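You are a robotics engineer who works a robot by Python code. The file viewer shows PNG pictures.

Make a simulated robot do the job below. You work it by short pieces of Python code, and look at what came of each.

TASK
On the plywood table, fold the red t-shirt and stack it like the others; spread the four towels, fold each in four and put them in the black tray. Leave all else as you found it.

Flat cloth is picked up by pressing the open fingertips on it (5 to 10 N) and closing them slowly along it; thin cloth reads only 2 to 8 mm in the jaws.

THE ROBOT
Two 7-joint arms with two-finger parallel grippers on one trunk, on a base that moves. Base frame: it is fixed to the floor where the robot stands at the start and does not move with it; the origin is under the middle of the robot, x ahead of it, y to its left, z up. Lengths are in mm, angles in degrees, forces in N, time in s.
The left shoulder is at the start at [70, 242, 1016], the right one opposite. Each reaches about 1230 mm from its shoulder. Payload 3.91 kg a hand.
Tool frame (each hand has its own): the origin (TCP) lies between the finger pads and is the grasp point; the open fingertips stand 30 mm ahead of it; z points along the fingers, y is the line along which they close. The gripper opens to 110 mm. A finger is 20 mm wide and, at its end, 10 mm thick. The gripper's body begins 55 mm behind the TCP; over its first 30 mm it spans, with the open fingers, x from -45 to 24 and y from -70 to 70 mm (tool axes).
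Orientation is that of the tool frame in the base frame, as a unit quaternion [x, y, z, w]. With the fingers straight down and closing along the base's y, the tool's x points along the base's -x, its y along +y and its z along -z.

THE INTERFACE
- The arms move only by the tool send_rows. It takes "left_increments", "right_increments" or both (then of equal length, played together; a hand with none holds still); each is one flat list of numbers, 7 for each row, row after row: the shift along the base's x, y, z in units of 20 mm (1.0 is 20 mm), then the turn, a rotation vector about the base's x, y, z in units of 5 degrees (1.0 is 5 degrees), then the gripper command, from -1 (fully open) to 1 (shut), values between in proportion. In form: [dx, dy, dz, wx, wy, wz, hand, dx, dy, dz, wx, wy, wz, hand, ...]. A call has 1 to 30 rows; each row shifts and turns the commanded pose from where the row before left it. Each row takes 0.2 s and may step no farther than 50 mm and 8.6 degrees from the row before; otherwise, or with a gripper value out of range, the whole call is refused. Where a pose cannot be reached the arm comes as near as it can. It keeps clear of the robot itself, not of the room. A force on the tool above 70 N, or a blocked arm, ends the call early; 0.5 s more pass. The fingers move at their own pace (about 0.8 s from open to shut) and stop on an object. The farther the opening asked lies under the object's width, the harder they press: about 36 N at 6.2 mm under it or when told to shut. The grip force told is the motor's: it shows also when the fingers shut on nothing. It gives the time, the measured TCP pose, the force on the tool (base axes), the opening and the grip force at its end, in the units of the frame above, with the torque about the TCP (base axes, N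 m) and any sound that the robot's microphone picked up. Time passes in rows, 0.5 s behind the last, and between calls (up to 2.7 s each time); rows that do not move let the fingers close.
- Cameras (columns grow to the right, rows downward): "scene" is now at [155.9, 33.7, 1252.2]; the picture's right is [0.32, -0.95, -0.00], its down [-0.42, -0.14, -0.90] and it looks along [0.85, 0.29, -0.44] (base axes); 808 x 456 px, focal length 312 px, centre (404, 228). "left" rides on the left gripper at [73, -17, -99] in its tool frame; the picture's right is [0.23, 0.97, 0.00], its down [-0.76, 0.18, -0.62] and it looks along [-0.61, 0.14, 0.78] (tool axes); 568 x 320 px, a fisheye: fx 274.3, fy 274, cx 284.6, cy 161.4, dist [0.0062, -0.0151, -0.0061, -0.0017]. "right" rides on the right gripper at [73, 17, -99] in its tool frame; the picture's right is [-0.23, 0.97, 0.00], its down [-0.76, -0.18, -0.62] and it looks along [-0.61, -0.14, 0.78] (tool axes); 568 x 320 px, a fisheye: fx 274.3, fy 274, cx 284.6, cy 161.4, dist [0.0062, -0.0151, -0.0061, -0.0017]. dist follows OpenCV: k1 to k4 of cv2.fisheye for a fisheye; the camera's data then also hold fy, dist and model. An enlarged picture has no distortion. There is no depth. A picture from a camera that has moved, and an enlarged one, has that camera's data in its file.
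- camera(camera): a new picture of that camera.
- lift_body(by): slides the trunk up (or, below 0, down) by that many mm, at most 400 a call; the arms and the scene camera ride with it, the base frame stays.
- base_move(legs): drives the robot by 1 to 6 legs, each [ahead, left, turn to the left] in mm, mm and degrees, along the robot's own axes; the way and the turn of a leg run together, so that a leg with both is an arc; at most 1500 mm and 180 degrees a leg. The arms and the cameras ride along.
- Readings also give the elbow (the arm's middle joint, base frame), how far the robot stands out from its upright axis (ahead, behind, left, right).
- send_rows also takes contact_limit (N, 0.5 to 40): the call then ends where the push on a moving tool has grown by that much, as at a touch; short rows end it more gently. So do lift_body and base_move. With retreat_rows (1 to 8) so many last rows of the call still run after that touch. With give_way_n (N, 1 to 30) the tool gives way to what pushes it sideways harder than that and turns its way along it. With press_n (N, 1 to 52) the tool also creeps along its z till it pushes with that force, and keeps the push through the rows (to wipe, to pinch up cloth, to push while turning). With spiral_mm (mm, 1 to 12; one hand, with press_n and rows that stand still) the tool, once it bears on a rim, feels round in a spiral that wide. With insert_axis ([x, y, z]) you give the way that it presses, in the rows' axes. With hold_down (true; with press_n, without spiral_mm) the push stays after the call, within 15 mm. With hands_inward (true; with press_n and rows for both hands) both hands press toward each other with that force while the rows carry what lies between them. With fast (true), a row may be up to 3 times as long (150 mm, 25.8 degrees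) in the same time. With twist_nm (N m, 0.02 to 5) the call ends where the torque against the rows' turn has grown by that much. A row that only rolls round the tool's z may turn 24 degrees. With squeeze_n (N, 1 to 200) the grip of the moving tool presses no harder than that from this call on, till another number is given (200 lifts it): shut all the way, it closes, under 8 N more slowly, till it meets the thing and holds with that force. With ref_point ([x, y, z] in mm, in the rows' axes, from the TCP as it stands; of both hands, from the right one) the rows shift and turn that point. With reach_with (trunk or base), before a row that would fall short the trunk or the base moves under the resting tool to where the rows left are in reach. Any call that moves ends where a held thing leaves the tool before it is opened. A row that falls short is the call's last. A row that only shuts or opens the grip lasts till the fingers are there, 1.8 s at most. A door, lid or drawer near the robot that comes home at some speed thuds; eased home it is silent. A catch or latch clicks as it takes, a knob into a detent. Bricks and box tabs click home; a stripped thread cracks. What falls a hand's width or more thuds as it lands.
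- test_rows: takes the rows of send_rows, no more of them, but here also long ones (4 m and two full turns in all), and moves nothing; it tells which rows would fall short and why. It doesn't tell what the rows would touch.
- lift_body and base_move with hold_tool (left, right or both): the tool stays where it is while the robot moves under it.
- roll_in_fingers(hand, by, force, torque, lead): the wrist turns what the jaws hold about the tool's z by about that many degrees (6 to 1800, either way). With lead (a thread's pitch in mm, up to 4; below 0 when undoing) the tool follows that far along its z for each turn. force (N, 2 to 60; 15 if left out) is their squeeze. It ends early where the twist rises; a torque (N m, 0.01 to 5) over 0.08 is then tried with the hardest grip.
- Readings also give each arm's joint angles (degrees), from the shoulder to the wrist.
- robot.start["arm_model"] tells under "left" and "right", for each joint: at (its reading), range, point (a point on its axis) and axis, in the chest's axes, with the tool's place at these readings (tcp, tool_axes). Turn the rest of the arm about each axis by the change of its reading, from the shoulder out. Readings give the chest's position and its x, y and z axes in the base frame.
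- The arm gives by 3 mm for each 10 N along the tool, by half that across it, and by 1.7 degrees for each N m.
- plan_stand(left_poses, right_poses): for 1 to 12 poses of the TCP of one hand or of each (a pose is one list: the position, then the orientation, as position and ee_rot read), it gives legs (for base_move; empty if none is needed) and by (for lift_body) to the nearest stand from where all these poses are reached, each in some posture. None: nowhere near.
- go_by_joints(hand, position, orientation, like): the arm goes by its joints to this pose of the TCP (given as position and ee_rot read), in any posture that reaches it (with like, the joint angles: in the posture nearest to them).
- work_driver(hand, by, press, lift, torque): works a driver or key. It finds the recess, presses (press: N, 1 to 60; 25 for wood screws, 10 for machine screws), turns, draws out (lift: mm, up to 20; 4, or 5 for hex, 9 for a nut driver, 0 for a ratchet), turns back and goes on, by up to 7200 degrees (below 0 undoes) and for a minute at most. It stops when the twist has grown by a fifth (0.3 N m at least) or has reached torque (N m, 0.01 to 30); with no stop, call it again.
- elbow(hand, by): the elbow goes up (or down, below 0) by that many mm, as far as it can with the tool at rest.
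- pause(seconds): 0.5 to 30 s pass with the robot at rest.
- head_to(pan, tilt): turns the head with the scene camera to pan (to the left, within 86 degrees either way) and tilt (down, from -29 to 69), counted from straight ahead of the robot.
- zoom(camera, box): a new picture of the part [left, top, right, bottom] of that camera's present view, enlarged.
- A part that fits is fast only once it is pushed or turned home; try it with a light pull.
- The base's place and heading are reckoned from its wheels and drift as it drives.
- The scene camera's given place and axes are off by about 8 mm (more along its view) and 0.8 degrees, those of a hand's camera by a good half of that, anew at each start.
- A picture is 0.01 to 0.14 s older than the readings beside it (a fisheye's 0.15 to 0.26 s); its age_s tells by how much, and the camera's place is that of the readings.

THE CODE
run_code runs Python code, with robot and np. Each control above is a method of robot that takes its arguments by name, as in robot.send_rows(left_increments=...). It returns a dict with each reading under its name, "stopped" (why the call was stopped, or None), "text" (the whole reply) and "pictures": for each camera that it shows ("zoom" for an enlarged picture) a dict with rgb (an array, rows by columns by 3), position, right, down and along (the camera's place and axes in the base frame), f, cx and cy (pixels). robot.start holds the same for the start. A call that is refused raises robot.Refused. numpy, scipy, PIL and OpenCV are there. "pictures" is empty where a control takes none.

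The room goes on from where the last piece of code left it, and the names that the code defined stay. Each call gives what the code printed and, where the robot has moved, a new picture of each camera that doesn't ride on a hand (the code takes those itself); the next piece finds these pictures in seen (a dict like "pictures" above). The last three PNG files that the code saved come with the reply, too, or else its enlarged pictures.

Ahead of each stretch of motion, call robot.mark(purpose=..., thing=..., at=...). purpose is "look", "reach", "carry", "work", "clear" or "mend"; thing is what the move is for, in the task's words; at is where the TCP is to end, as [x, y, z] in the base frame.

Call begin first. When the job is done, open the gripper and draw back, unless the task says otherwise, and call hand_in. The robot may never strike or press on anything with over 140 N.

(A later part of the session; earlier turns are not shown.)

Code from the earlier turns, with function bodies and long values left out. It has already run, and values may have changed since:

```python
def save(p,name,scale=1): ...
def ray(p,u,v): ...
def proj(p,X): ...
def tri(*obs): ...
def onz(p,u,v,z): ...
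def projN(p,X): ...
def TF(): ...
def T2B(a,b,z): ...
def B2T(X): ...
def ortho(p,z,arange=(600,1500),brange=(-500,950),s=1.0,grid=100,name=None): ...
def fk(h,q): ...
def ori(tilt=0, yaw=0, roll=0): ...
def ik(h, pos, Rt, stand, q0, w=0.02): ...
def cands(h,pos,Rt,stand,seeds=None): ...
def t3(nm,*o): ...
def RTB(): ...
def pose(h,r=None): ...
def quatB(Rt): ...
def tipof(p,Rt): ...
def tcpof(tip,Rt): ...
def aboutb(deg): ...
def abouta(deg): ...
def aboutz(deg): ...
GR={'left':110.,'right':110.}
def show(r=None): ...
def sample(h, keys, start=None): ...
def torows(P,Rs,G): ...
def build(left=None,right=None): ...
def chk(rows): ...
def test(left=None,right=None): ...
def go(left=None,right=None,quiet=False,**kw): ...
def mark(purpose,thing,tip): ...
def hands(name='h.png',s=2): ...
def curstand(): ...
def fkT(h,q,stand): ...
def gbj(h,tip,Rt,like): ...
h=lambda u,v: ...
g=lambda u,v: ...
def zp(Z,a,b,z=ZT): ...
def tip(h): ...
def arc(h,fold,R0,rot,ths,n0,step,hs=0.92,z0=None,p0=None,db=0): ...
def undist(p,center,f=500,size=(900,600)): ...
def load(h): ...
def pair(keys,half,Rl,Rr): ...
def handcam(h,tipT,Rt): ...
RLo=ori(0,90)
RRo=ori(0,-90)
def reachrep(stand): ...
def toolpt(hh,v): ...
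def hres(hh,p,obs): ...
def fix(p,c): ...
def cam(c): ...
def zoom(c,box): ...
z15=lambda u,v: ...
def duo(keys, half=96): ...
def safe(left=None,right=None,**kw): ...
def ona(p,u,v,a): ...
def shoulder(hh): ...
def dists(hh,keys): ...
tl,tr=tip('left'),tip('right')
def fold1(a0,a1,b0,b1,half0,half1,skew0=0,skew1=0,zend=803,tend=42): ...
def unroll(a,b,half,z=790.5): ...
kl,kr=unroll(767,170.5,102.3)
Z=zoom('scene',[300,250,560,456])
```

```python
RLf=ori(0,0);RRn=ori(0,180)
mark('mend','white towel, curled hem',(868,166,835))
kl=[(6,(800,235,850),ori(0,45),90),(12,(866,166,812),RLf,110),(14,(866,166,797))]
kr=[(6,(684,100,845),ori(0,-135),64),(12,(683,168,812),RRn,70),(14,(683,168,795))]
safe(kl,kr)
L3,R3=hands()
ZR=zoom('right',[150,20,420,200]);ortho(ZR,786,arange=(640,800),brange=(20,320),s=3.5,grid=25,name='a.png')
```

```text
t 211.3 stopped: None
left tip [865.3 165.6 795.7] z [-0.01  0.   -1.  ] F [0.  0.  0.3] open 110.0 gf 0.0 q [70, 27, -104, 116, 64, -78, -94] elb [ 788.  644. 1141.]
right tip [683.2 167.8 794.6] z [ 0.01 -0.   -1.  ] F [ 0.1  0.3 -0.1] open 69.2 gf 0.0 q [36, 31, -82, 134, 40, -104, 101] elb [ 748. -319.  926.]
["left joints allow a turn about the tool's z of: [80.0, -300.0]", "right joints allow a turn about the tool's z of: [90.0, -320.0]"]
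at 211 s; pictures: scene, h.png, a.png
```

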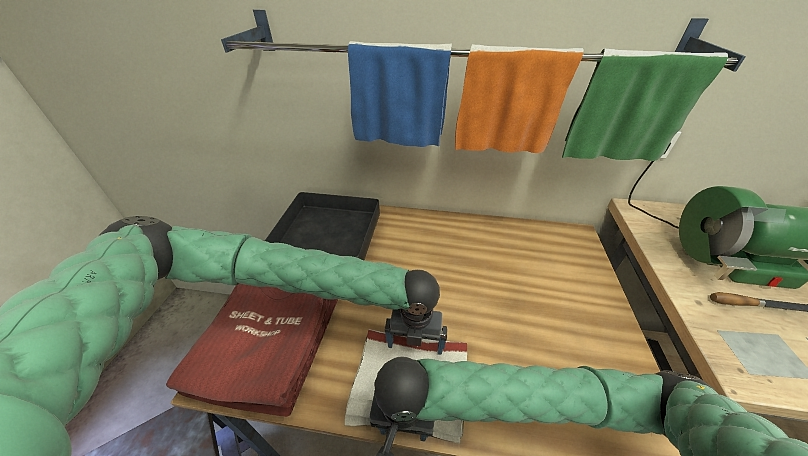

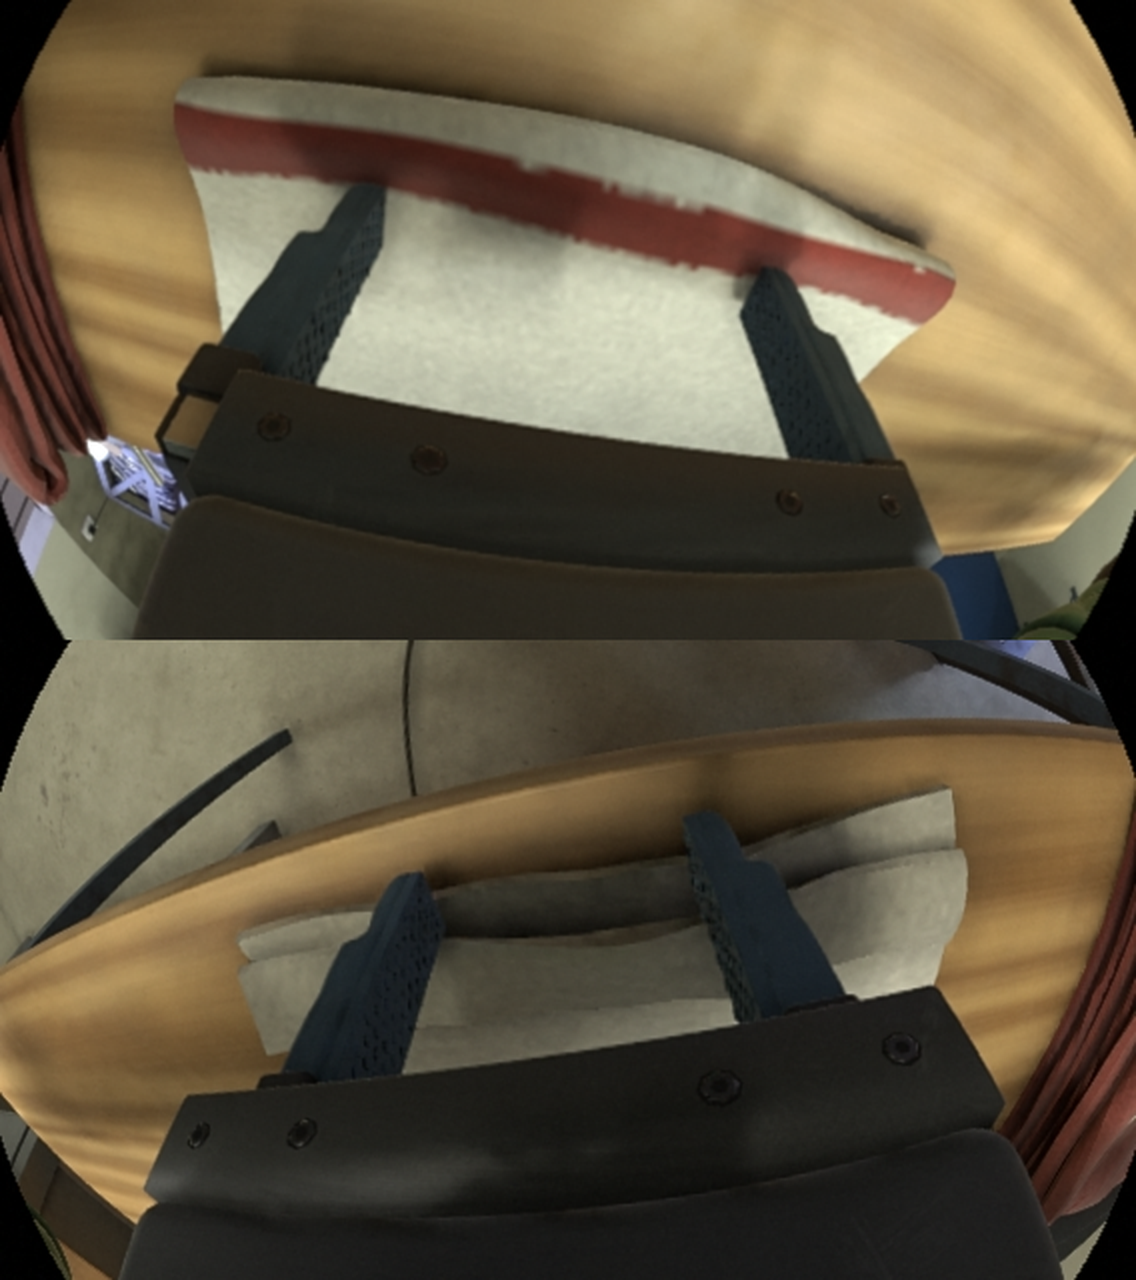

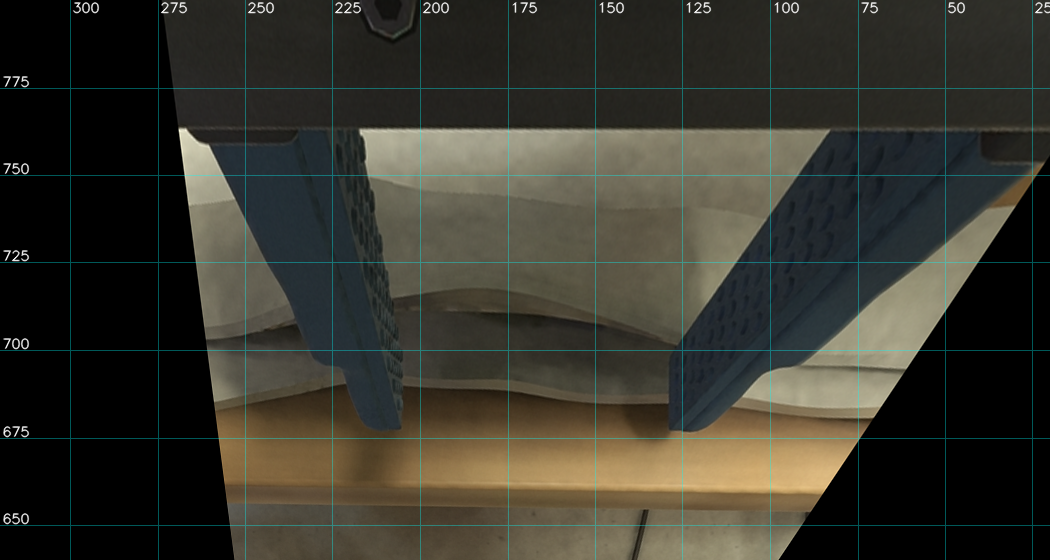

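```python
mark('mend','white towel, even up the halves',(886,166,817))
go(right=[(2,(687,168,787)),(5,None)],press_n=4,hold_down=True)
go(left=[(2,(865,166,790)),(6,None)],press_n=2)
tl=tip('left')
go(left=[(5,tl+[20,0,0])],press_n=2)
L3,R3=hands()
ZR=zoom('right',[150,20,420,200]);ortho(ZR,786,arange=(640,800),brange=(20,320),s=3.5,grid=25,name='a.png')
```

```text
t 212.5 stopped: None
left tip [865.2 165.7 795.7] z [-0.01  0.   -1.  ] F [ 0.1 -0.1  0.2] open 110.0 gf 0.1 q [70, 27, -104, 116, 64, -78, -94] elb [ 788.  644. 1141.]
right tip [687.1 168.  783.4] z [ 0.01 -0.01 -1.  ] F [-0.3  0.2  4.6] open 69.2 gf 0.1 q [35, 31, -83, 132, 39, -103, 100] elb [ 745. -321.  925.]
["right joints allow a turn about the tool's z of: [90.0, -320.0]"]
t 214.1 stopped: None
left tip [865.1 166.3 788.4] z [-0.01  0.   -1.  ] F [ 0.3 -0.   2.2] open 110.0 gf 0.1 q [70, 27, -104, 116, 63, -78, -94] elb [ 787.  644. 1137.]
right tip [687.1 168.1 783.4] z [ 0.01 -0.   -1.  ] F [-0.2  0.4  4.3] open 69.2 gf 0.1 q [35, 31, -83, 132, 39, -103, 100] elb [ 745. -321.  925.]
["left joints allow a turn about the tool's z of: [80.0, -300.0]"]
t 215.5 stopped: None
left tip [884.8 166.4 789.2] z [-0.01  0.   -1.  ] F [-2.5 -0.1  2.4] open 110.0 gf 0.1 q [70, 27, -104, 114, 64, -77, -97] elb [ 790.  641. 1141.]
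right tip [687.4 168.1 783.4] z [ 0.01 -0.   -1.  ] F [0.6 0.6 4.1] open 69.2 gf 0.1 q [35, 31, -83, 132, 39, -103, 100] elb [ 745. -321.  925.]
["left joints allow a turn about the tool's z of: [80.0, -300.0]"]
at 216 s; pictures: scene, h.png, a.png
```

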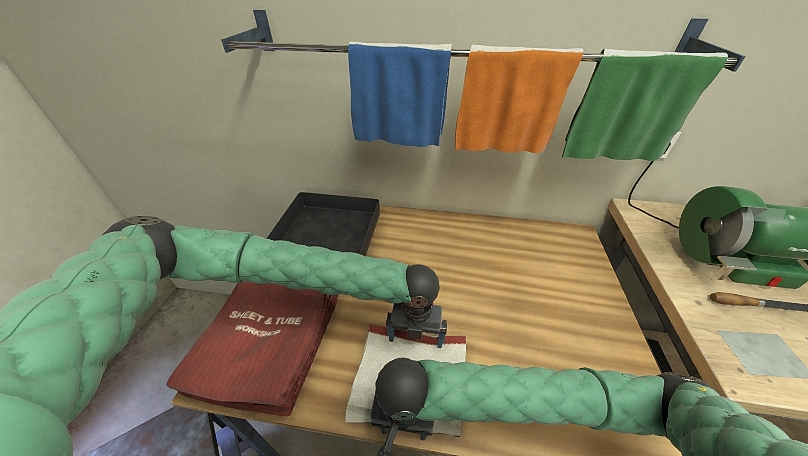

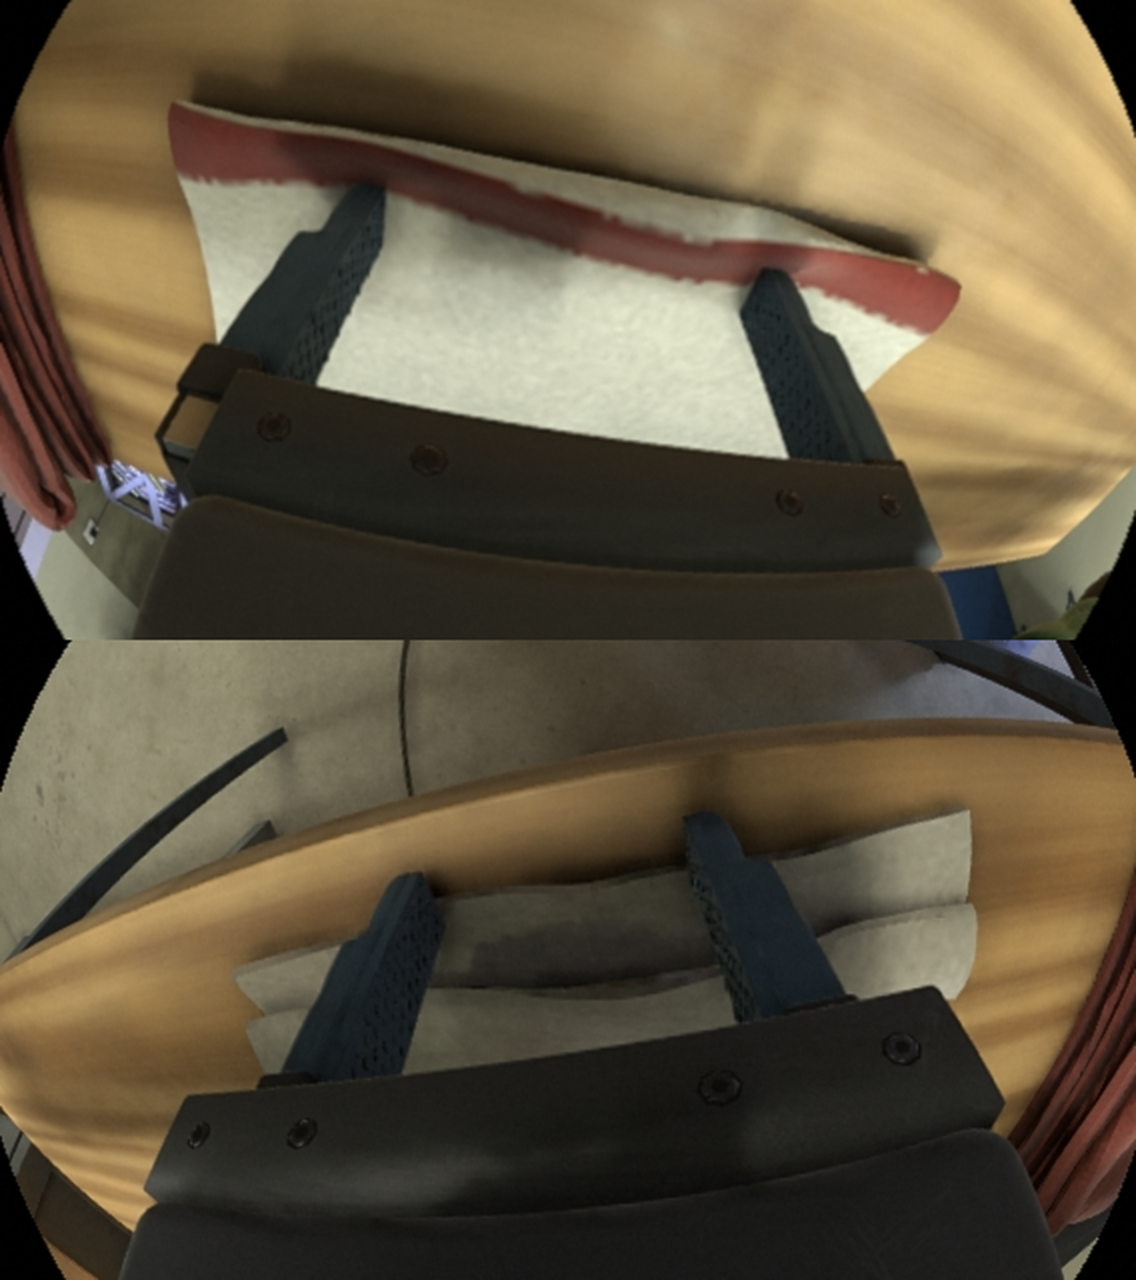

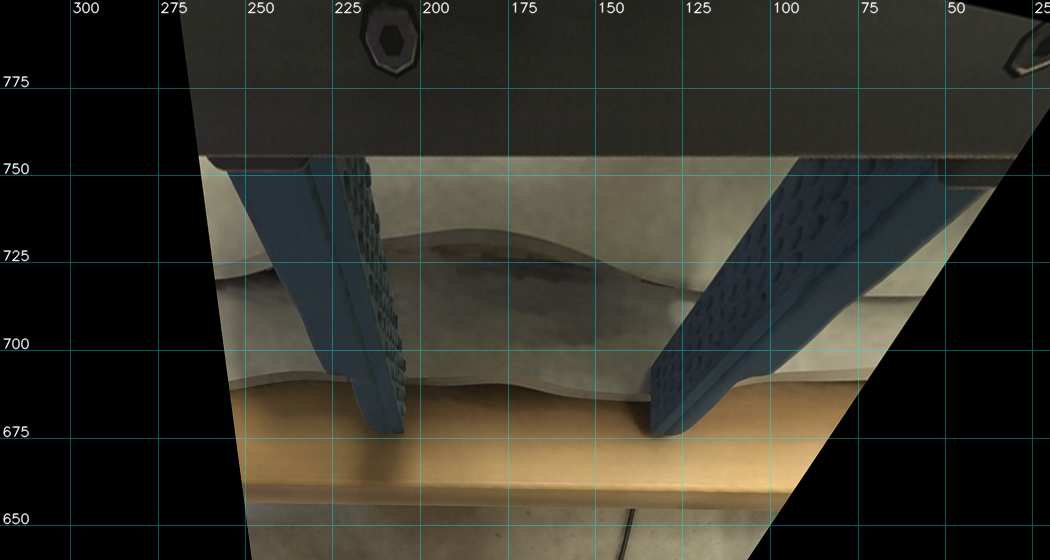

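```python
mark('mend','white towel, roll the curled hem out',(690,168,830))
go(left=[(3,None)],press_n=4,hold_down=True,quiet=True)
go(right=[(2,(690,168,803),None,80),(6,(744,168,812),None,110),(8,(748,168,794))],quiet=True)
go(right=[(5,None)],press_n=1.5)
tr=tip('right')
go(right=[(6,(700,168,tr[2]-0.5)),(9,(680,168,tr[2]+2)),(11,(682,168,812))])
L3,R3=hands()
ZR=zoom('right',[100,20,500,220]);ortho(ZR,787,arange=(640,800),brange=(20,320),s=3.5,grid=25,name='a.png')
```

```text
t 219.6 stopped: None
left tip [885.3 166.3 788.2] z [-0.01  0.   -1.  ] F [-0.9  0.5  3.5] open 110.0 gf 0.1 q [70, 27, -104, 114, 64, -77, -96] elb [ 790.  641. 1140.]
right tip [747.9 167.9 793.1] z [-0. -0. -1.] F [-0.2  0.7  1.1] open 109.7 gf 0.1 q [38, 32, -79, 129, 44, -101, 96] elb [ 764. -327.  946.]
["right joints allow a turn about the tool's z of: [90.0, -310.0]"]
t 222.3 stopped: None
left tip [885.3 166.2 788.3] z [-0.01  0.   -1.  ] F [-1.   0.5  3.5] open 110.0 gf 0.0 q [70, 27, -104, 114, 64, -77, -96] elb [ 790.  641. 1140.]
right tip [682.  168.3 811.3] z [-0. -0. -1.] F [ 0.1  0.2 -0.2] open 109.7 gf 0.0 q [38, 31, -83, 135, 42, -105, 103] elb [ 760. -315.  935.]
["right joints allow a turn about the tool's z of: [80.0, -320.0]"]
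at 224 s; pictures: scene, h.png, a.png
```

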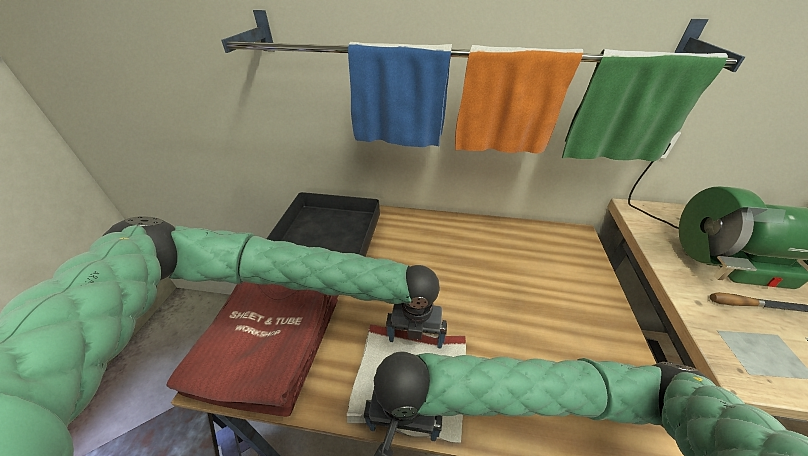

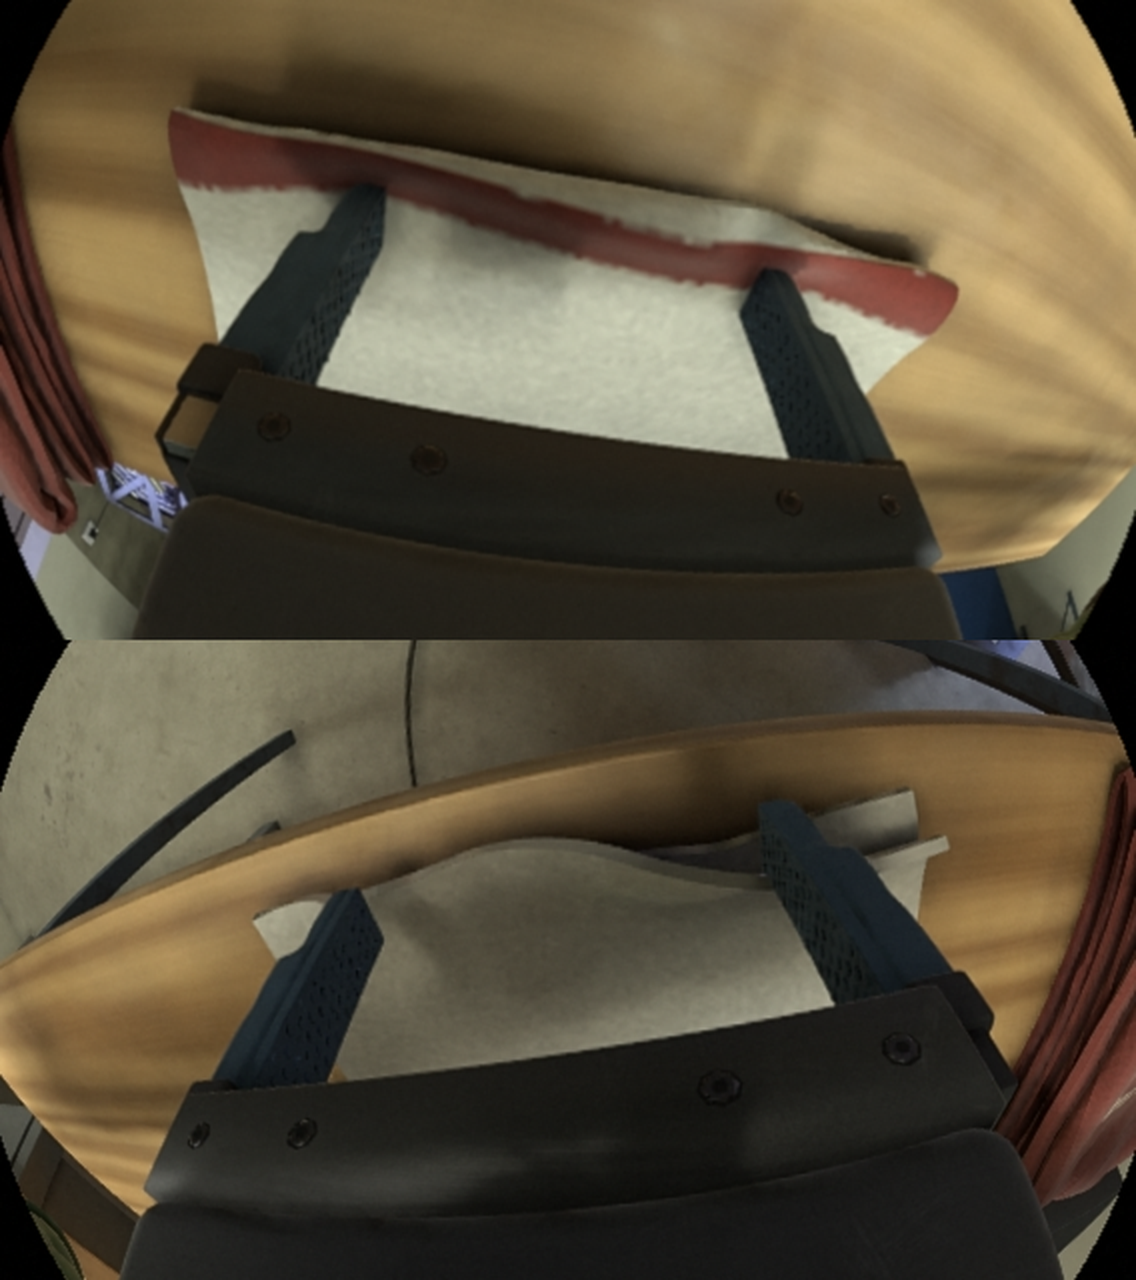

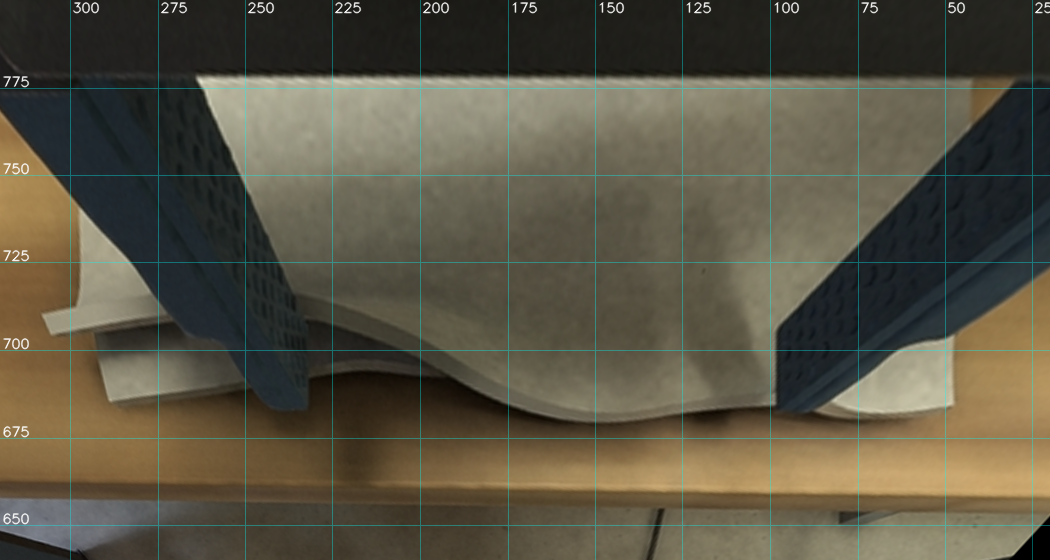

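```python
mark('work','white towel, second fold',(884,164,818))
go([(2,(885,166,800),None,100),(5,(883,164,802),None,56),(8,(883,164,793))],[(2,(705,168,820),None,90),(5,(736,168,803),None,56),(8,(716,168,792))],quiet=True)
go([(4,None)],[(4,None)],press_n=8)
go([(8,None,None,0),(11,None)],[(8,None,None,0),(11,None)],press_n=8)
L3,R3=hands()
```

```text
t 227.0 stopped: None
left tip [882.2 163.4 788.1] z [-0.01 -0.   -1.  ] F [-0.1 -1.1  6.5] open 55.9 gf 0.1 q [70, 27, -104, 114, 64, -77, -96] elb [ 790.  640. 1138.]
right tip [716.3 167.5 789.4] z [ 0.  0. -1.] F [1.4 1.1 6. ] open 55.6 gf 0.0 q [38, 32, -82, 131, 42, -101, 99] elb [ 761. -326.  942.]
["left joints allow a turn about the tool's z of: [80.0, -300.0]", "right joints allow a turn about the tool's z of: [90.0, -320.0]"]
t 229.7 stopped: None
left tip [882.  163.6 789.7] z [-0.01  0.   -1.  ] F [-4.   1.3  7.8] open 10.1 gf 34.0 q [70, 27, -104, 114, 64, -78, -96] elb [ 791.  639. 1139.]
right tip [716.9 167.4 789.8] z [ 0.01  0.   -1.  ] F [ 3.4 -0.1  8.3] open 12.5 gf 32.5 q [38, 32, -82, 131, 42, -101, 99] elb [ 761. -326.  941.]
["left joints allow a turn about the tool's z of: [80.0, -300.0]", "right joints allow a turn about the tool's z of: [90.0, -320.0]"]
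at 230 s; pictures: scene, h.png
```

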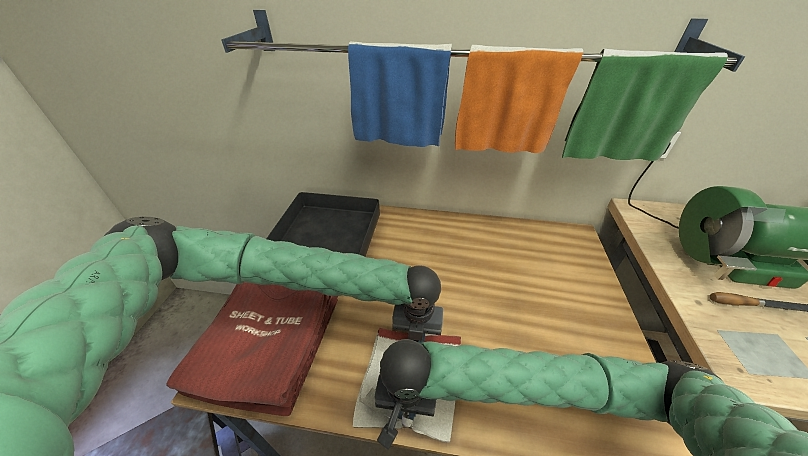

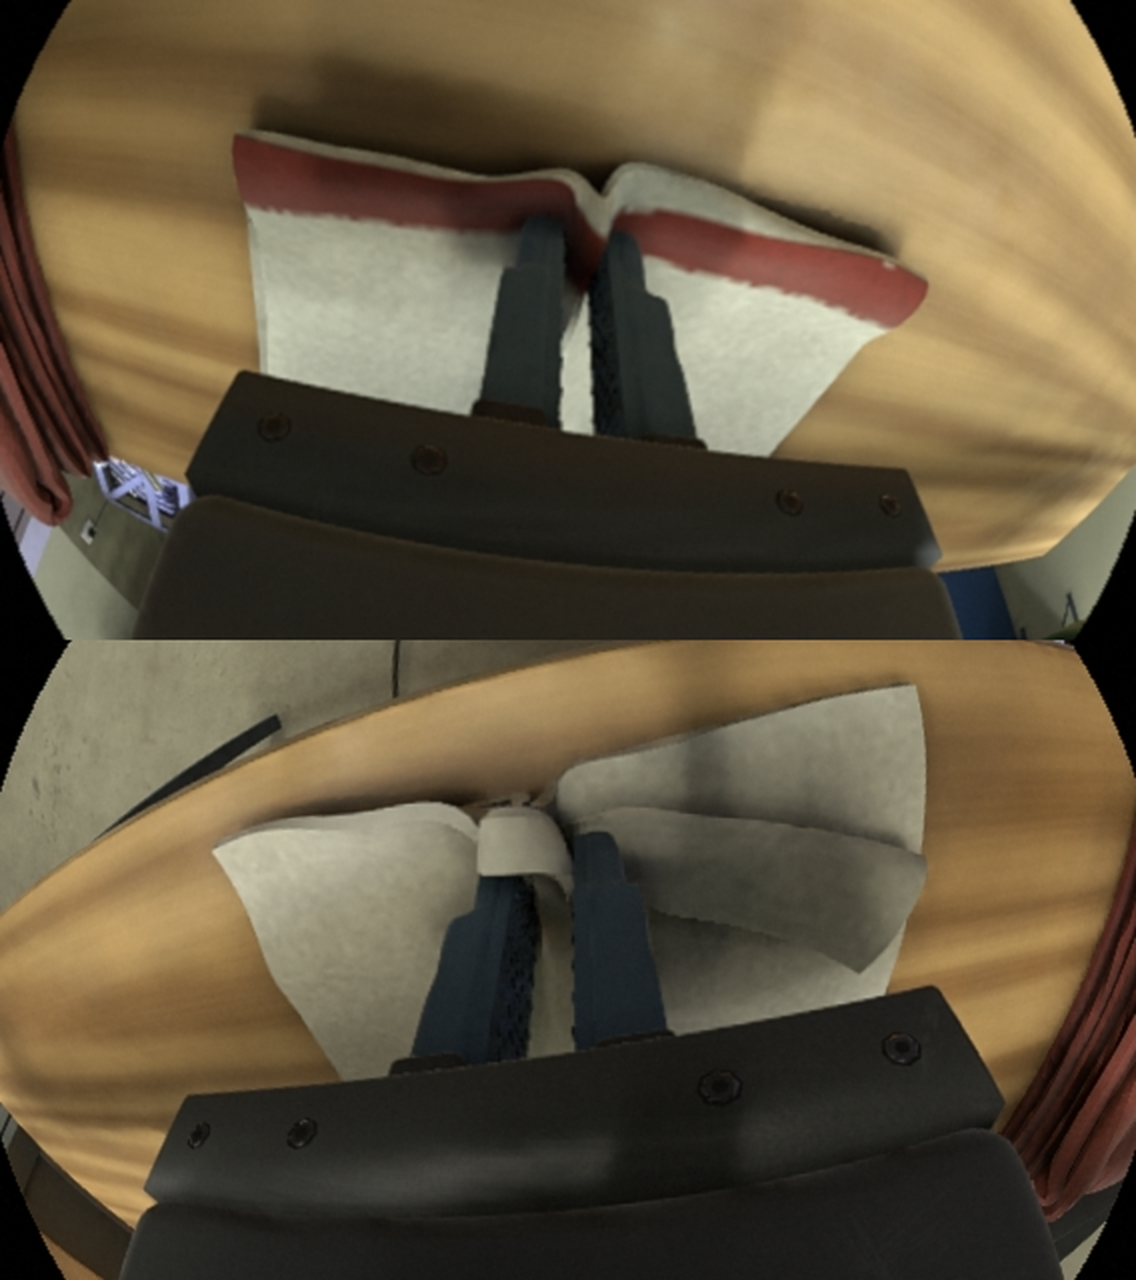

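```python
mark('mend','white towel, curled corner',(770,235,842))
GR['right']=11
go(right=[(6,(718,167.5,789.8),None,54),(8,(722,170,808)),(13,(772,236,812))])
R3=cam('right')
Z=zoom('scene',[320,310,480,456]);save(Z,'b.png',1.3)
ZR=zoom('right',[150,0,450,150]);ortho(ZR,790,arange=(640,800),brange=(100,340),s=4,grid=25,name='a.png');save(R3,'c.png',2)
```

```text
t 233.8 stopped: None
left tip [882.7 163.7 789.7] z [-0.  0. -1.] F [-2.1 -0.5  7. ] open 9.9 gf 33.3 q [70, 27, -104, 114, 64, -78, -96] elb [ 791.  639. 1139.]
right tip [771.2 236.2 808.4] z [ 0. -0. -1.] F [ 0.5  0.2 -0.2] open 53.6 gf 0.1 q [42, 24, -79, 123, 47, -103, 97] elb [ 798. -256.  944.]
["right joints allow a turn about the tool's z of: [90.0, -60.0]"]
at 234 s; pictures: scene, b.png, a.png, c.png
```

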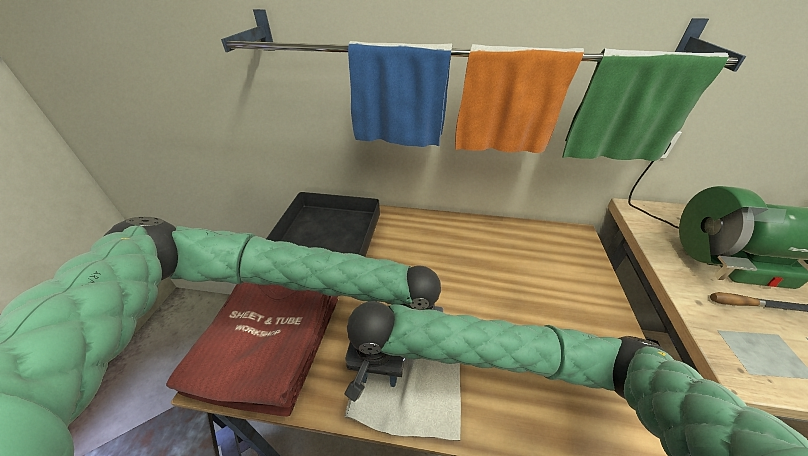

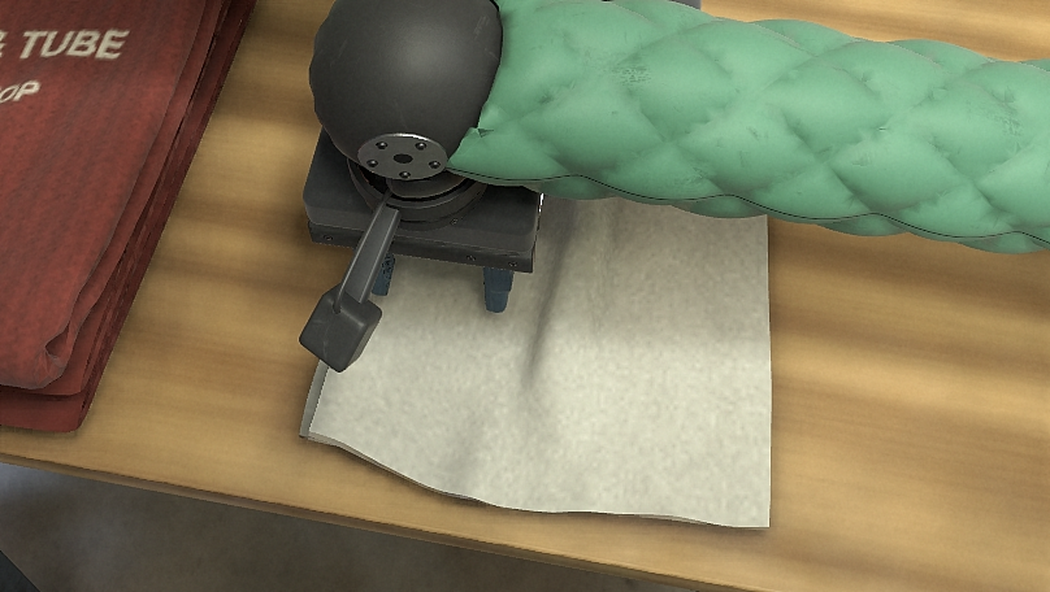

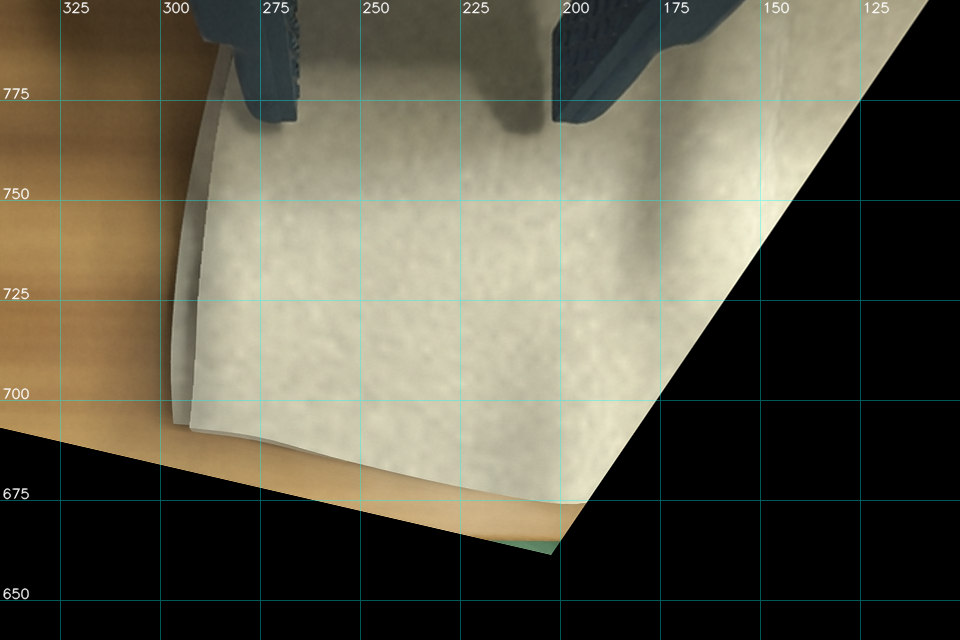

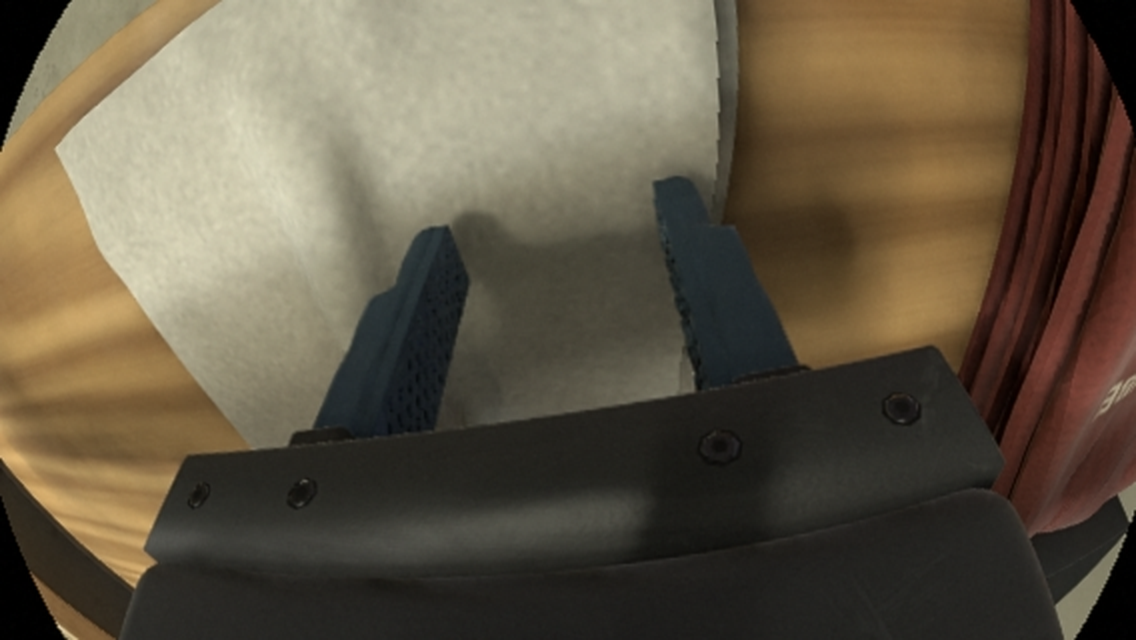

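```python
Z=zoom('scene',[320,310,480,456]);print([B2T(onz(Z,u/1.3,v/1.3,787)).round() for u,v in [(301,437),(769,526),(771,380)]])
mark('work','white towel, second fold',(706,171,819))
go(right=[(4,(712,178,810)),(6,(706,171,793),None,56)],quiet=True)
go(right=[(4,None)],press_n=8)
go(right=[(8,tip('right')+[3,0,0],None,0),(11,None)],press_n=8)
L3,R3=hands()
```

```text
[array([690., 292., 787.]), array([686.,  50., 787.]), array([754.,  50., 787.])]
t 236.8 stopped: None
left tip [882.7 163.7 789.6] z [-0.  0. -1.] F [-1.5  0.3  8.5] open 9.9 gf 33.2 q [70, 27, -104, 114, 64, -78, -96] elb [ 790.  640. 1139.]
right tip [705.8 170.9 786.9] z [ 0.  0. -1.] F [ 1.  -0.1  6.5] open 55.4 gf 0.1 q [37, 31, -82, 131, 41, -102, 100] elb [ 757. -321.  936.]
["right joints allow a turn about the tool's z of: [90.0, -320.0]"]
t 239.6 stopped: None
left tip [882.7 163.7 789.5] z [-0.  0. -1.] F [-1.7  0.6  9. ] open 9.9 gf 33.6 q [70, 27, -104, 114, 64, -78, -96] elb [ 790.  640. 1139.]
right tip [709.  170.6 787.9] z [ 0. -0. -1.] F [ 0.3 -0.4  8.5] open 10.9 gf 36.2 q [37, 31, -82, 131, 42, -102, 100] elb [ 758. -321.  936.]
["right joints allow a turn about the tool's z of: [90.0, -320.0]"]
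at 240 s; pictures: scene, h.png
```

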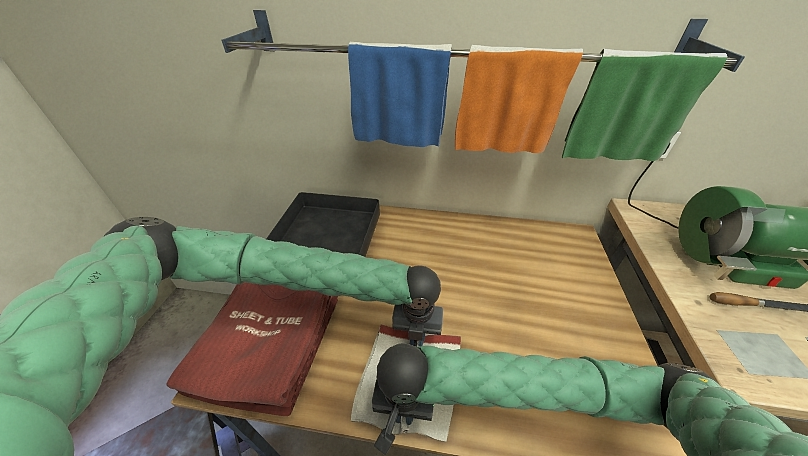

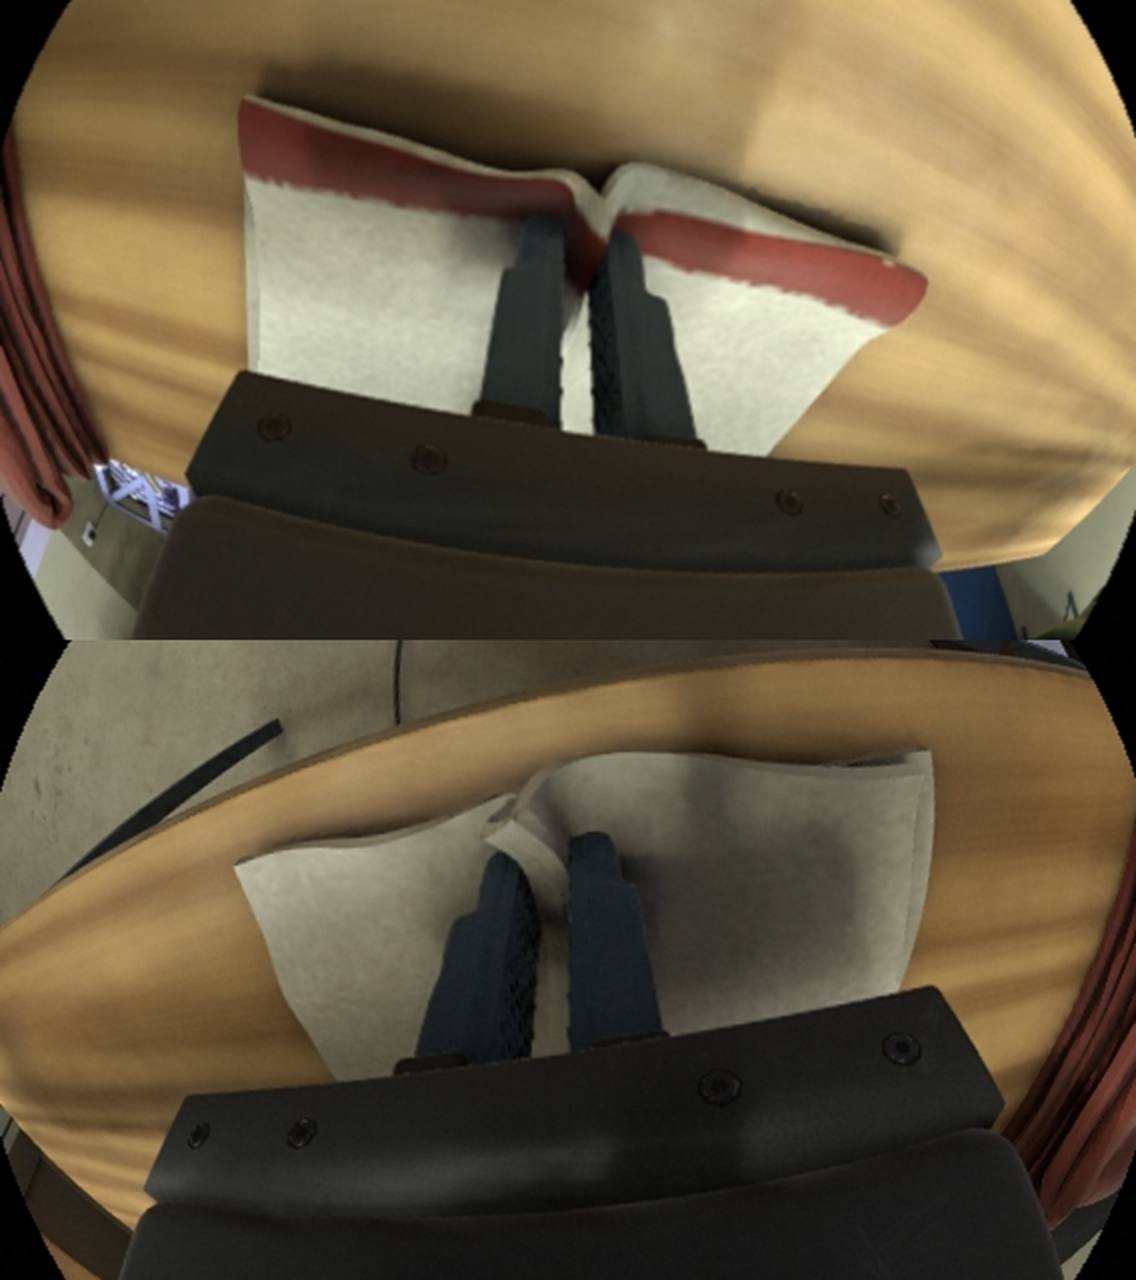

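```python
def carry(keys,half):
    return pair([(n,c,y,aboutb(t)) for n,c,y,t in keys],half,RLf,RRn)
kl,kr=carry([(2,(796,167,806),-2,0),(7,(815,172,925),0,0),(12,(900,225,975),22,6),(17,(1020,335,982),52,16),(22,(1155,465,978),80,28),(27,(1300,518,955),90,35)],86.5)
print(dists('left',kl),dists('right',kr))
mark('carry','white towel, folded in four',(1283,605,980))
safe(kl,kr)
L3,R3=hands()
save(zoom('scene',[240,120,440,290]),'a.png',1.6)
```

```text
[638. 634. 629. 622. 613. 605. 600. 598. 596. 598. 603. 610. 618. 624. 631. 640. 652. 665. 678. 693. 709. 727. 745. 767. 791. 816. 842. 868.] [505. 501. 495. 485. 473. 461. 453. 449. 449. 455. 466. 480. 495. 514. 538. 565. 594. 624. 657. 694. 731. 766. 797. 829. 859. 888. 916. 942.]
t 246.1 stopped: None
left tip [1301.   605.2  951.2] z [ 0.57  0.   -0.82] F [ 0.2 -0.2 -0.4] open 7.8 gf 25.7 q [73, 45, -82, 78, 61, -52, -58] elb [ 697.  772. 1204.]
right tip [1300.8  431.5  950.1] z [ 0.57 -0.   -0.82] F [0.4 1.4 0.3] open 8.3 gf 26.2 q [83, 2, -99, 63, 52, -69, -10] elb [ 958.  -21. 1241.]
["left joints allow a turn about the tool's z of: [120.0, -300.0]", "right joints allow a turn about the tool's z of: [220.0, -170.0]"]
at 247 s; pictures: scene, h.png, a.png
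```

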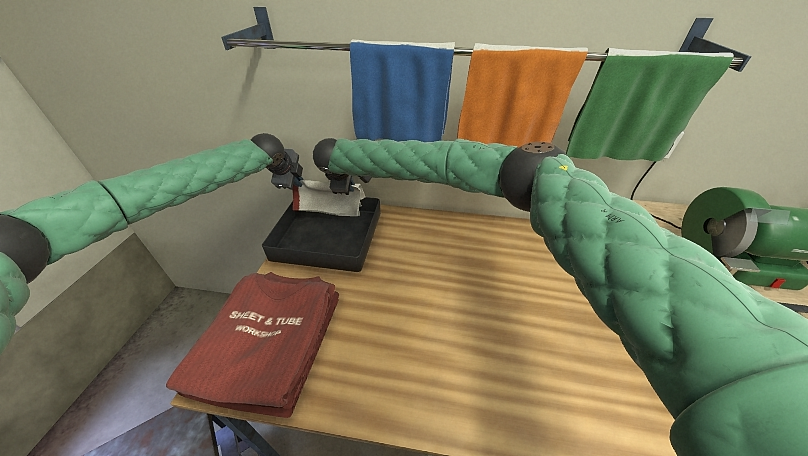

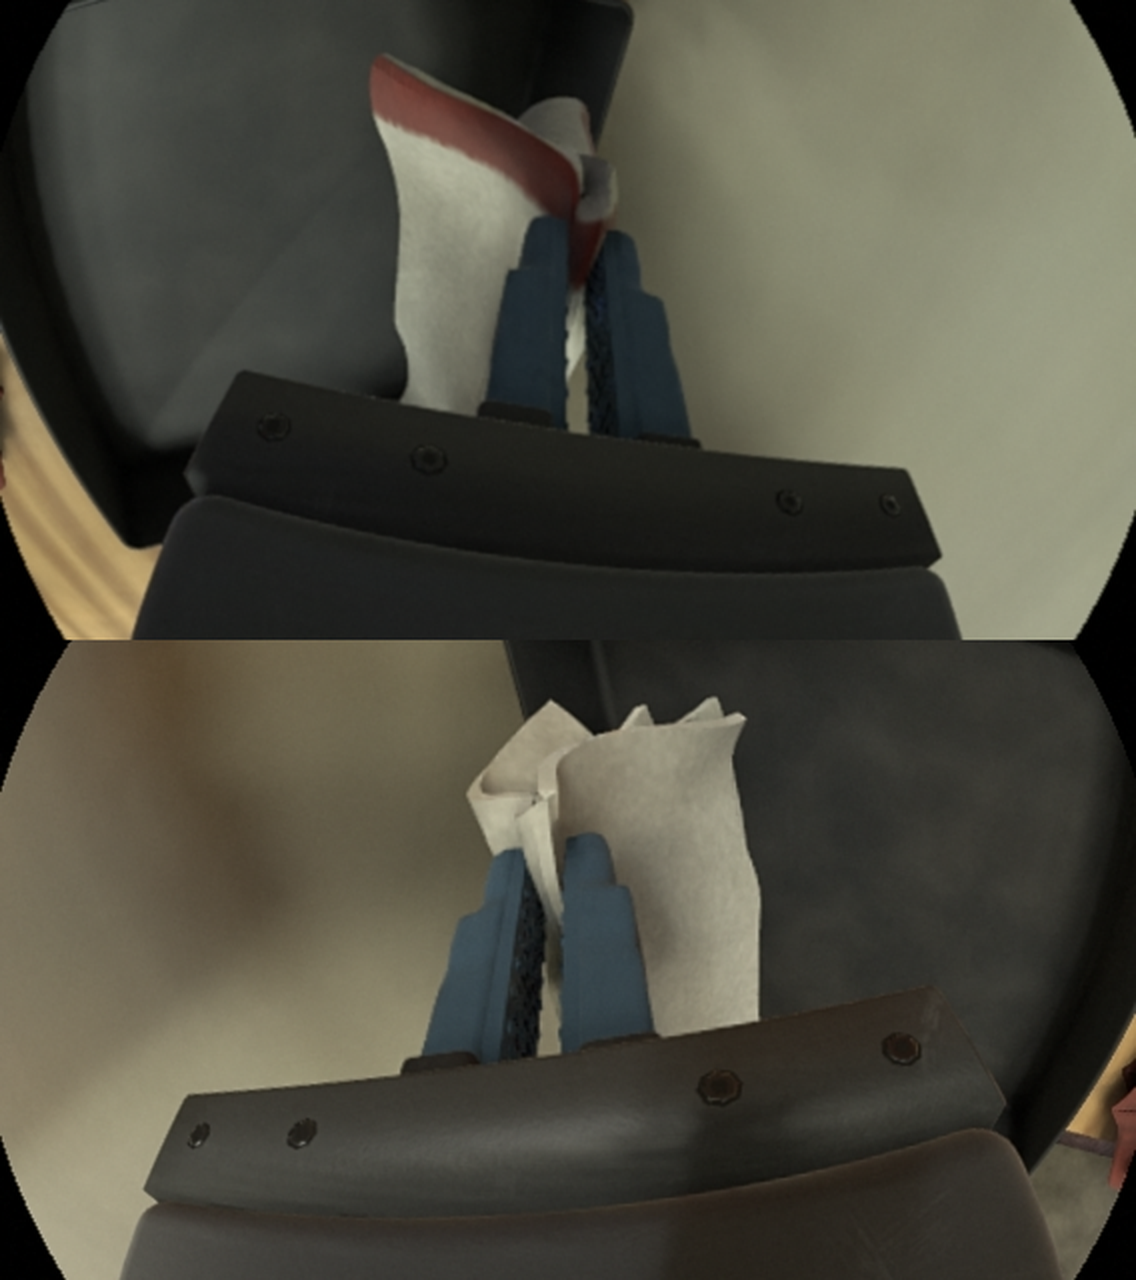

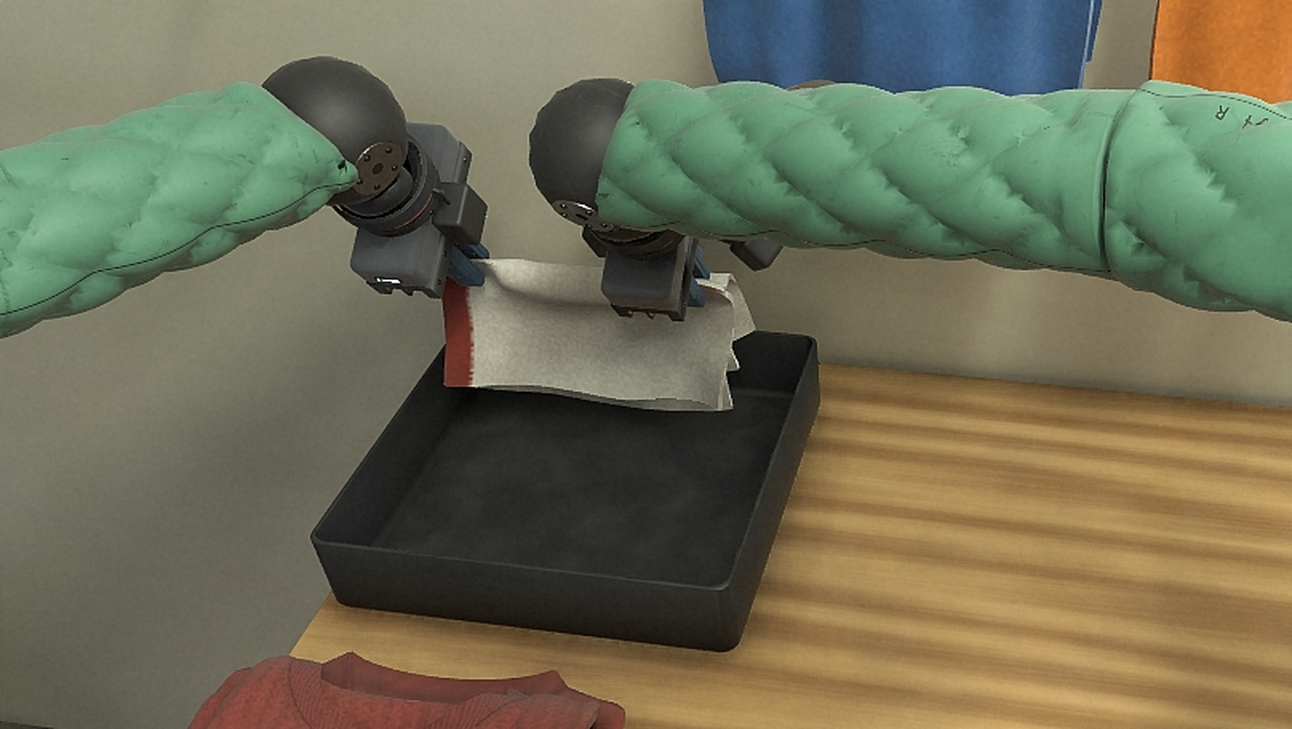

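```python
Z=zoom('scene',[240,120,440,290]);k=Z['rgb'].shape[1]/1292
zz=lambda u,v:(u*k,v*k)
t3('near leg left',(Z,*zz(444,386)),(L3,*h(383,54)))
t3('near leg right',(Z,*zz(732,409)),(R3,*g(716,699)))
t3('near leg right outer',(Z,*zz(728,400)),(R3,*g(745,717)))
t3('far leg inner right',(Z,*zz(738,368)),(R3,*g(643,706)))
t3('far leg outer right',(Z,*zz(754,330)),(R3,*g(550,702)))
print('rim',[B2T(onz(Z,*zz(u,v),843)).round() for u,v in [(312,537),(722,588),(817,337)]])
print('base',[B2T(onz(Z,*zz(u,v),781)).round() for u,v in [(336,603),(736,650)]])
print('far left rim',B2T(onz(L3,*h(632,12),843)),'near right rim',B2T(onz(L3,*h(133,546),843)))
```

```text
near leg left [1270.  638.  858.] [4.2, 4.2]
near leg right [1296.  413.  837.] [0.7, 0.7]
near leg right outer [1275.  410.  864.] [2.9, 2.9]
far leg inner right [1313.  409.  866.] [0.2, 0.2]
far leg outer right [1340.  400.  886.] [0.5, 0.5]
rim [array([1101.,  672.,  843.]), array([1097.,  368.,  843.]), array([1396.,  362.,  843.])]
base [array([1094.,  669.,  781.]), array([1095.,  363.,  781.])]
far left rim [1395.44  659.76  843.  ] near right rim [1100.75  364.61  843.  ]
at 248 s; pictures: 305_zoom.png
```

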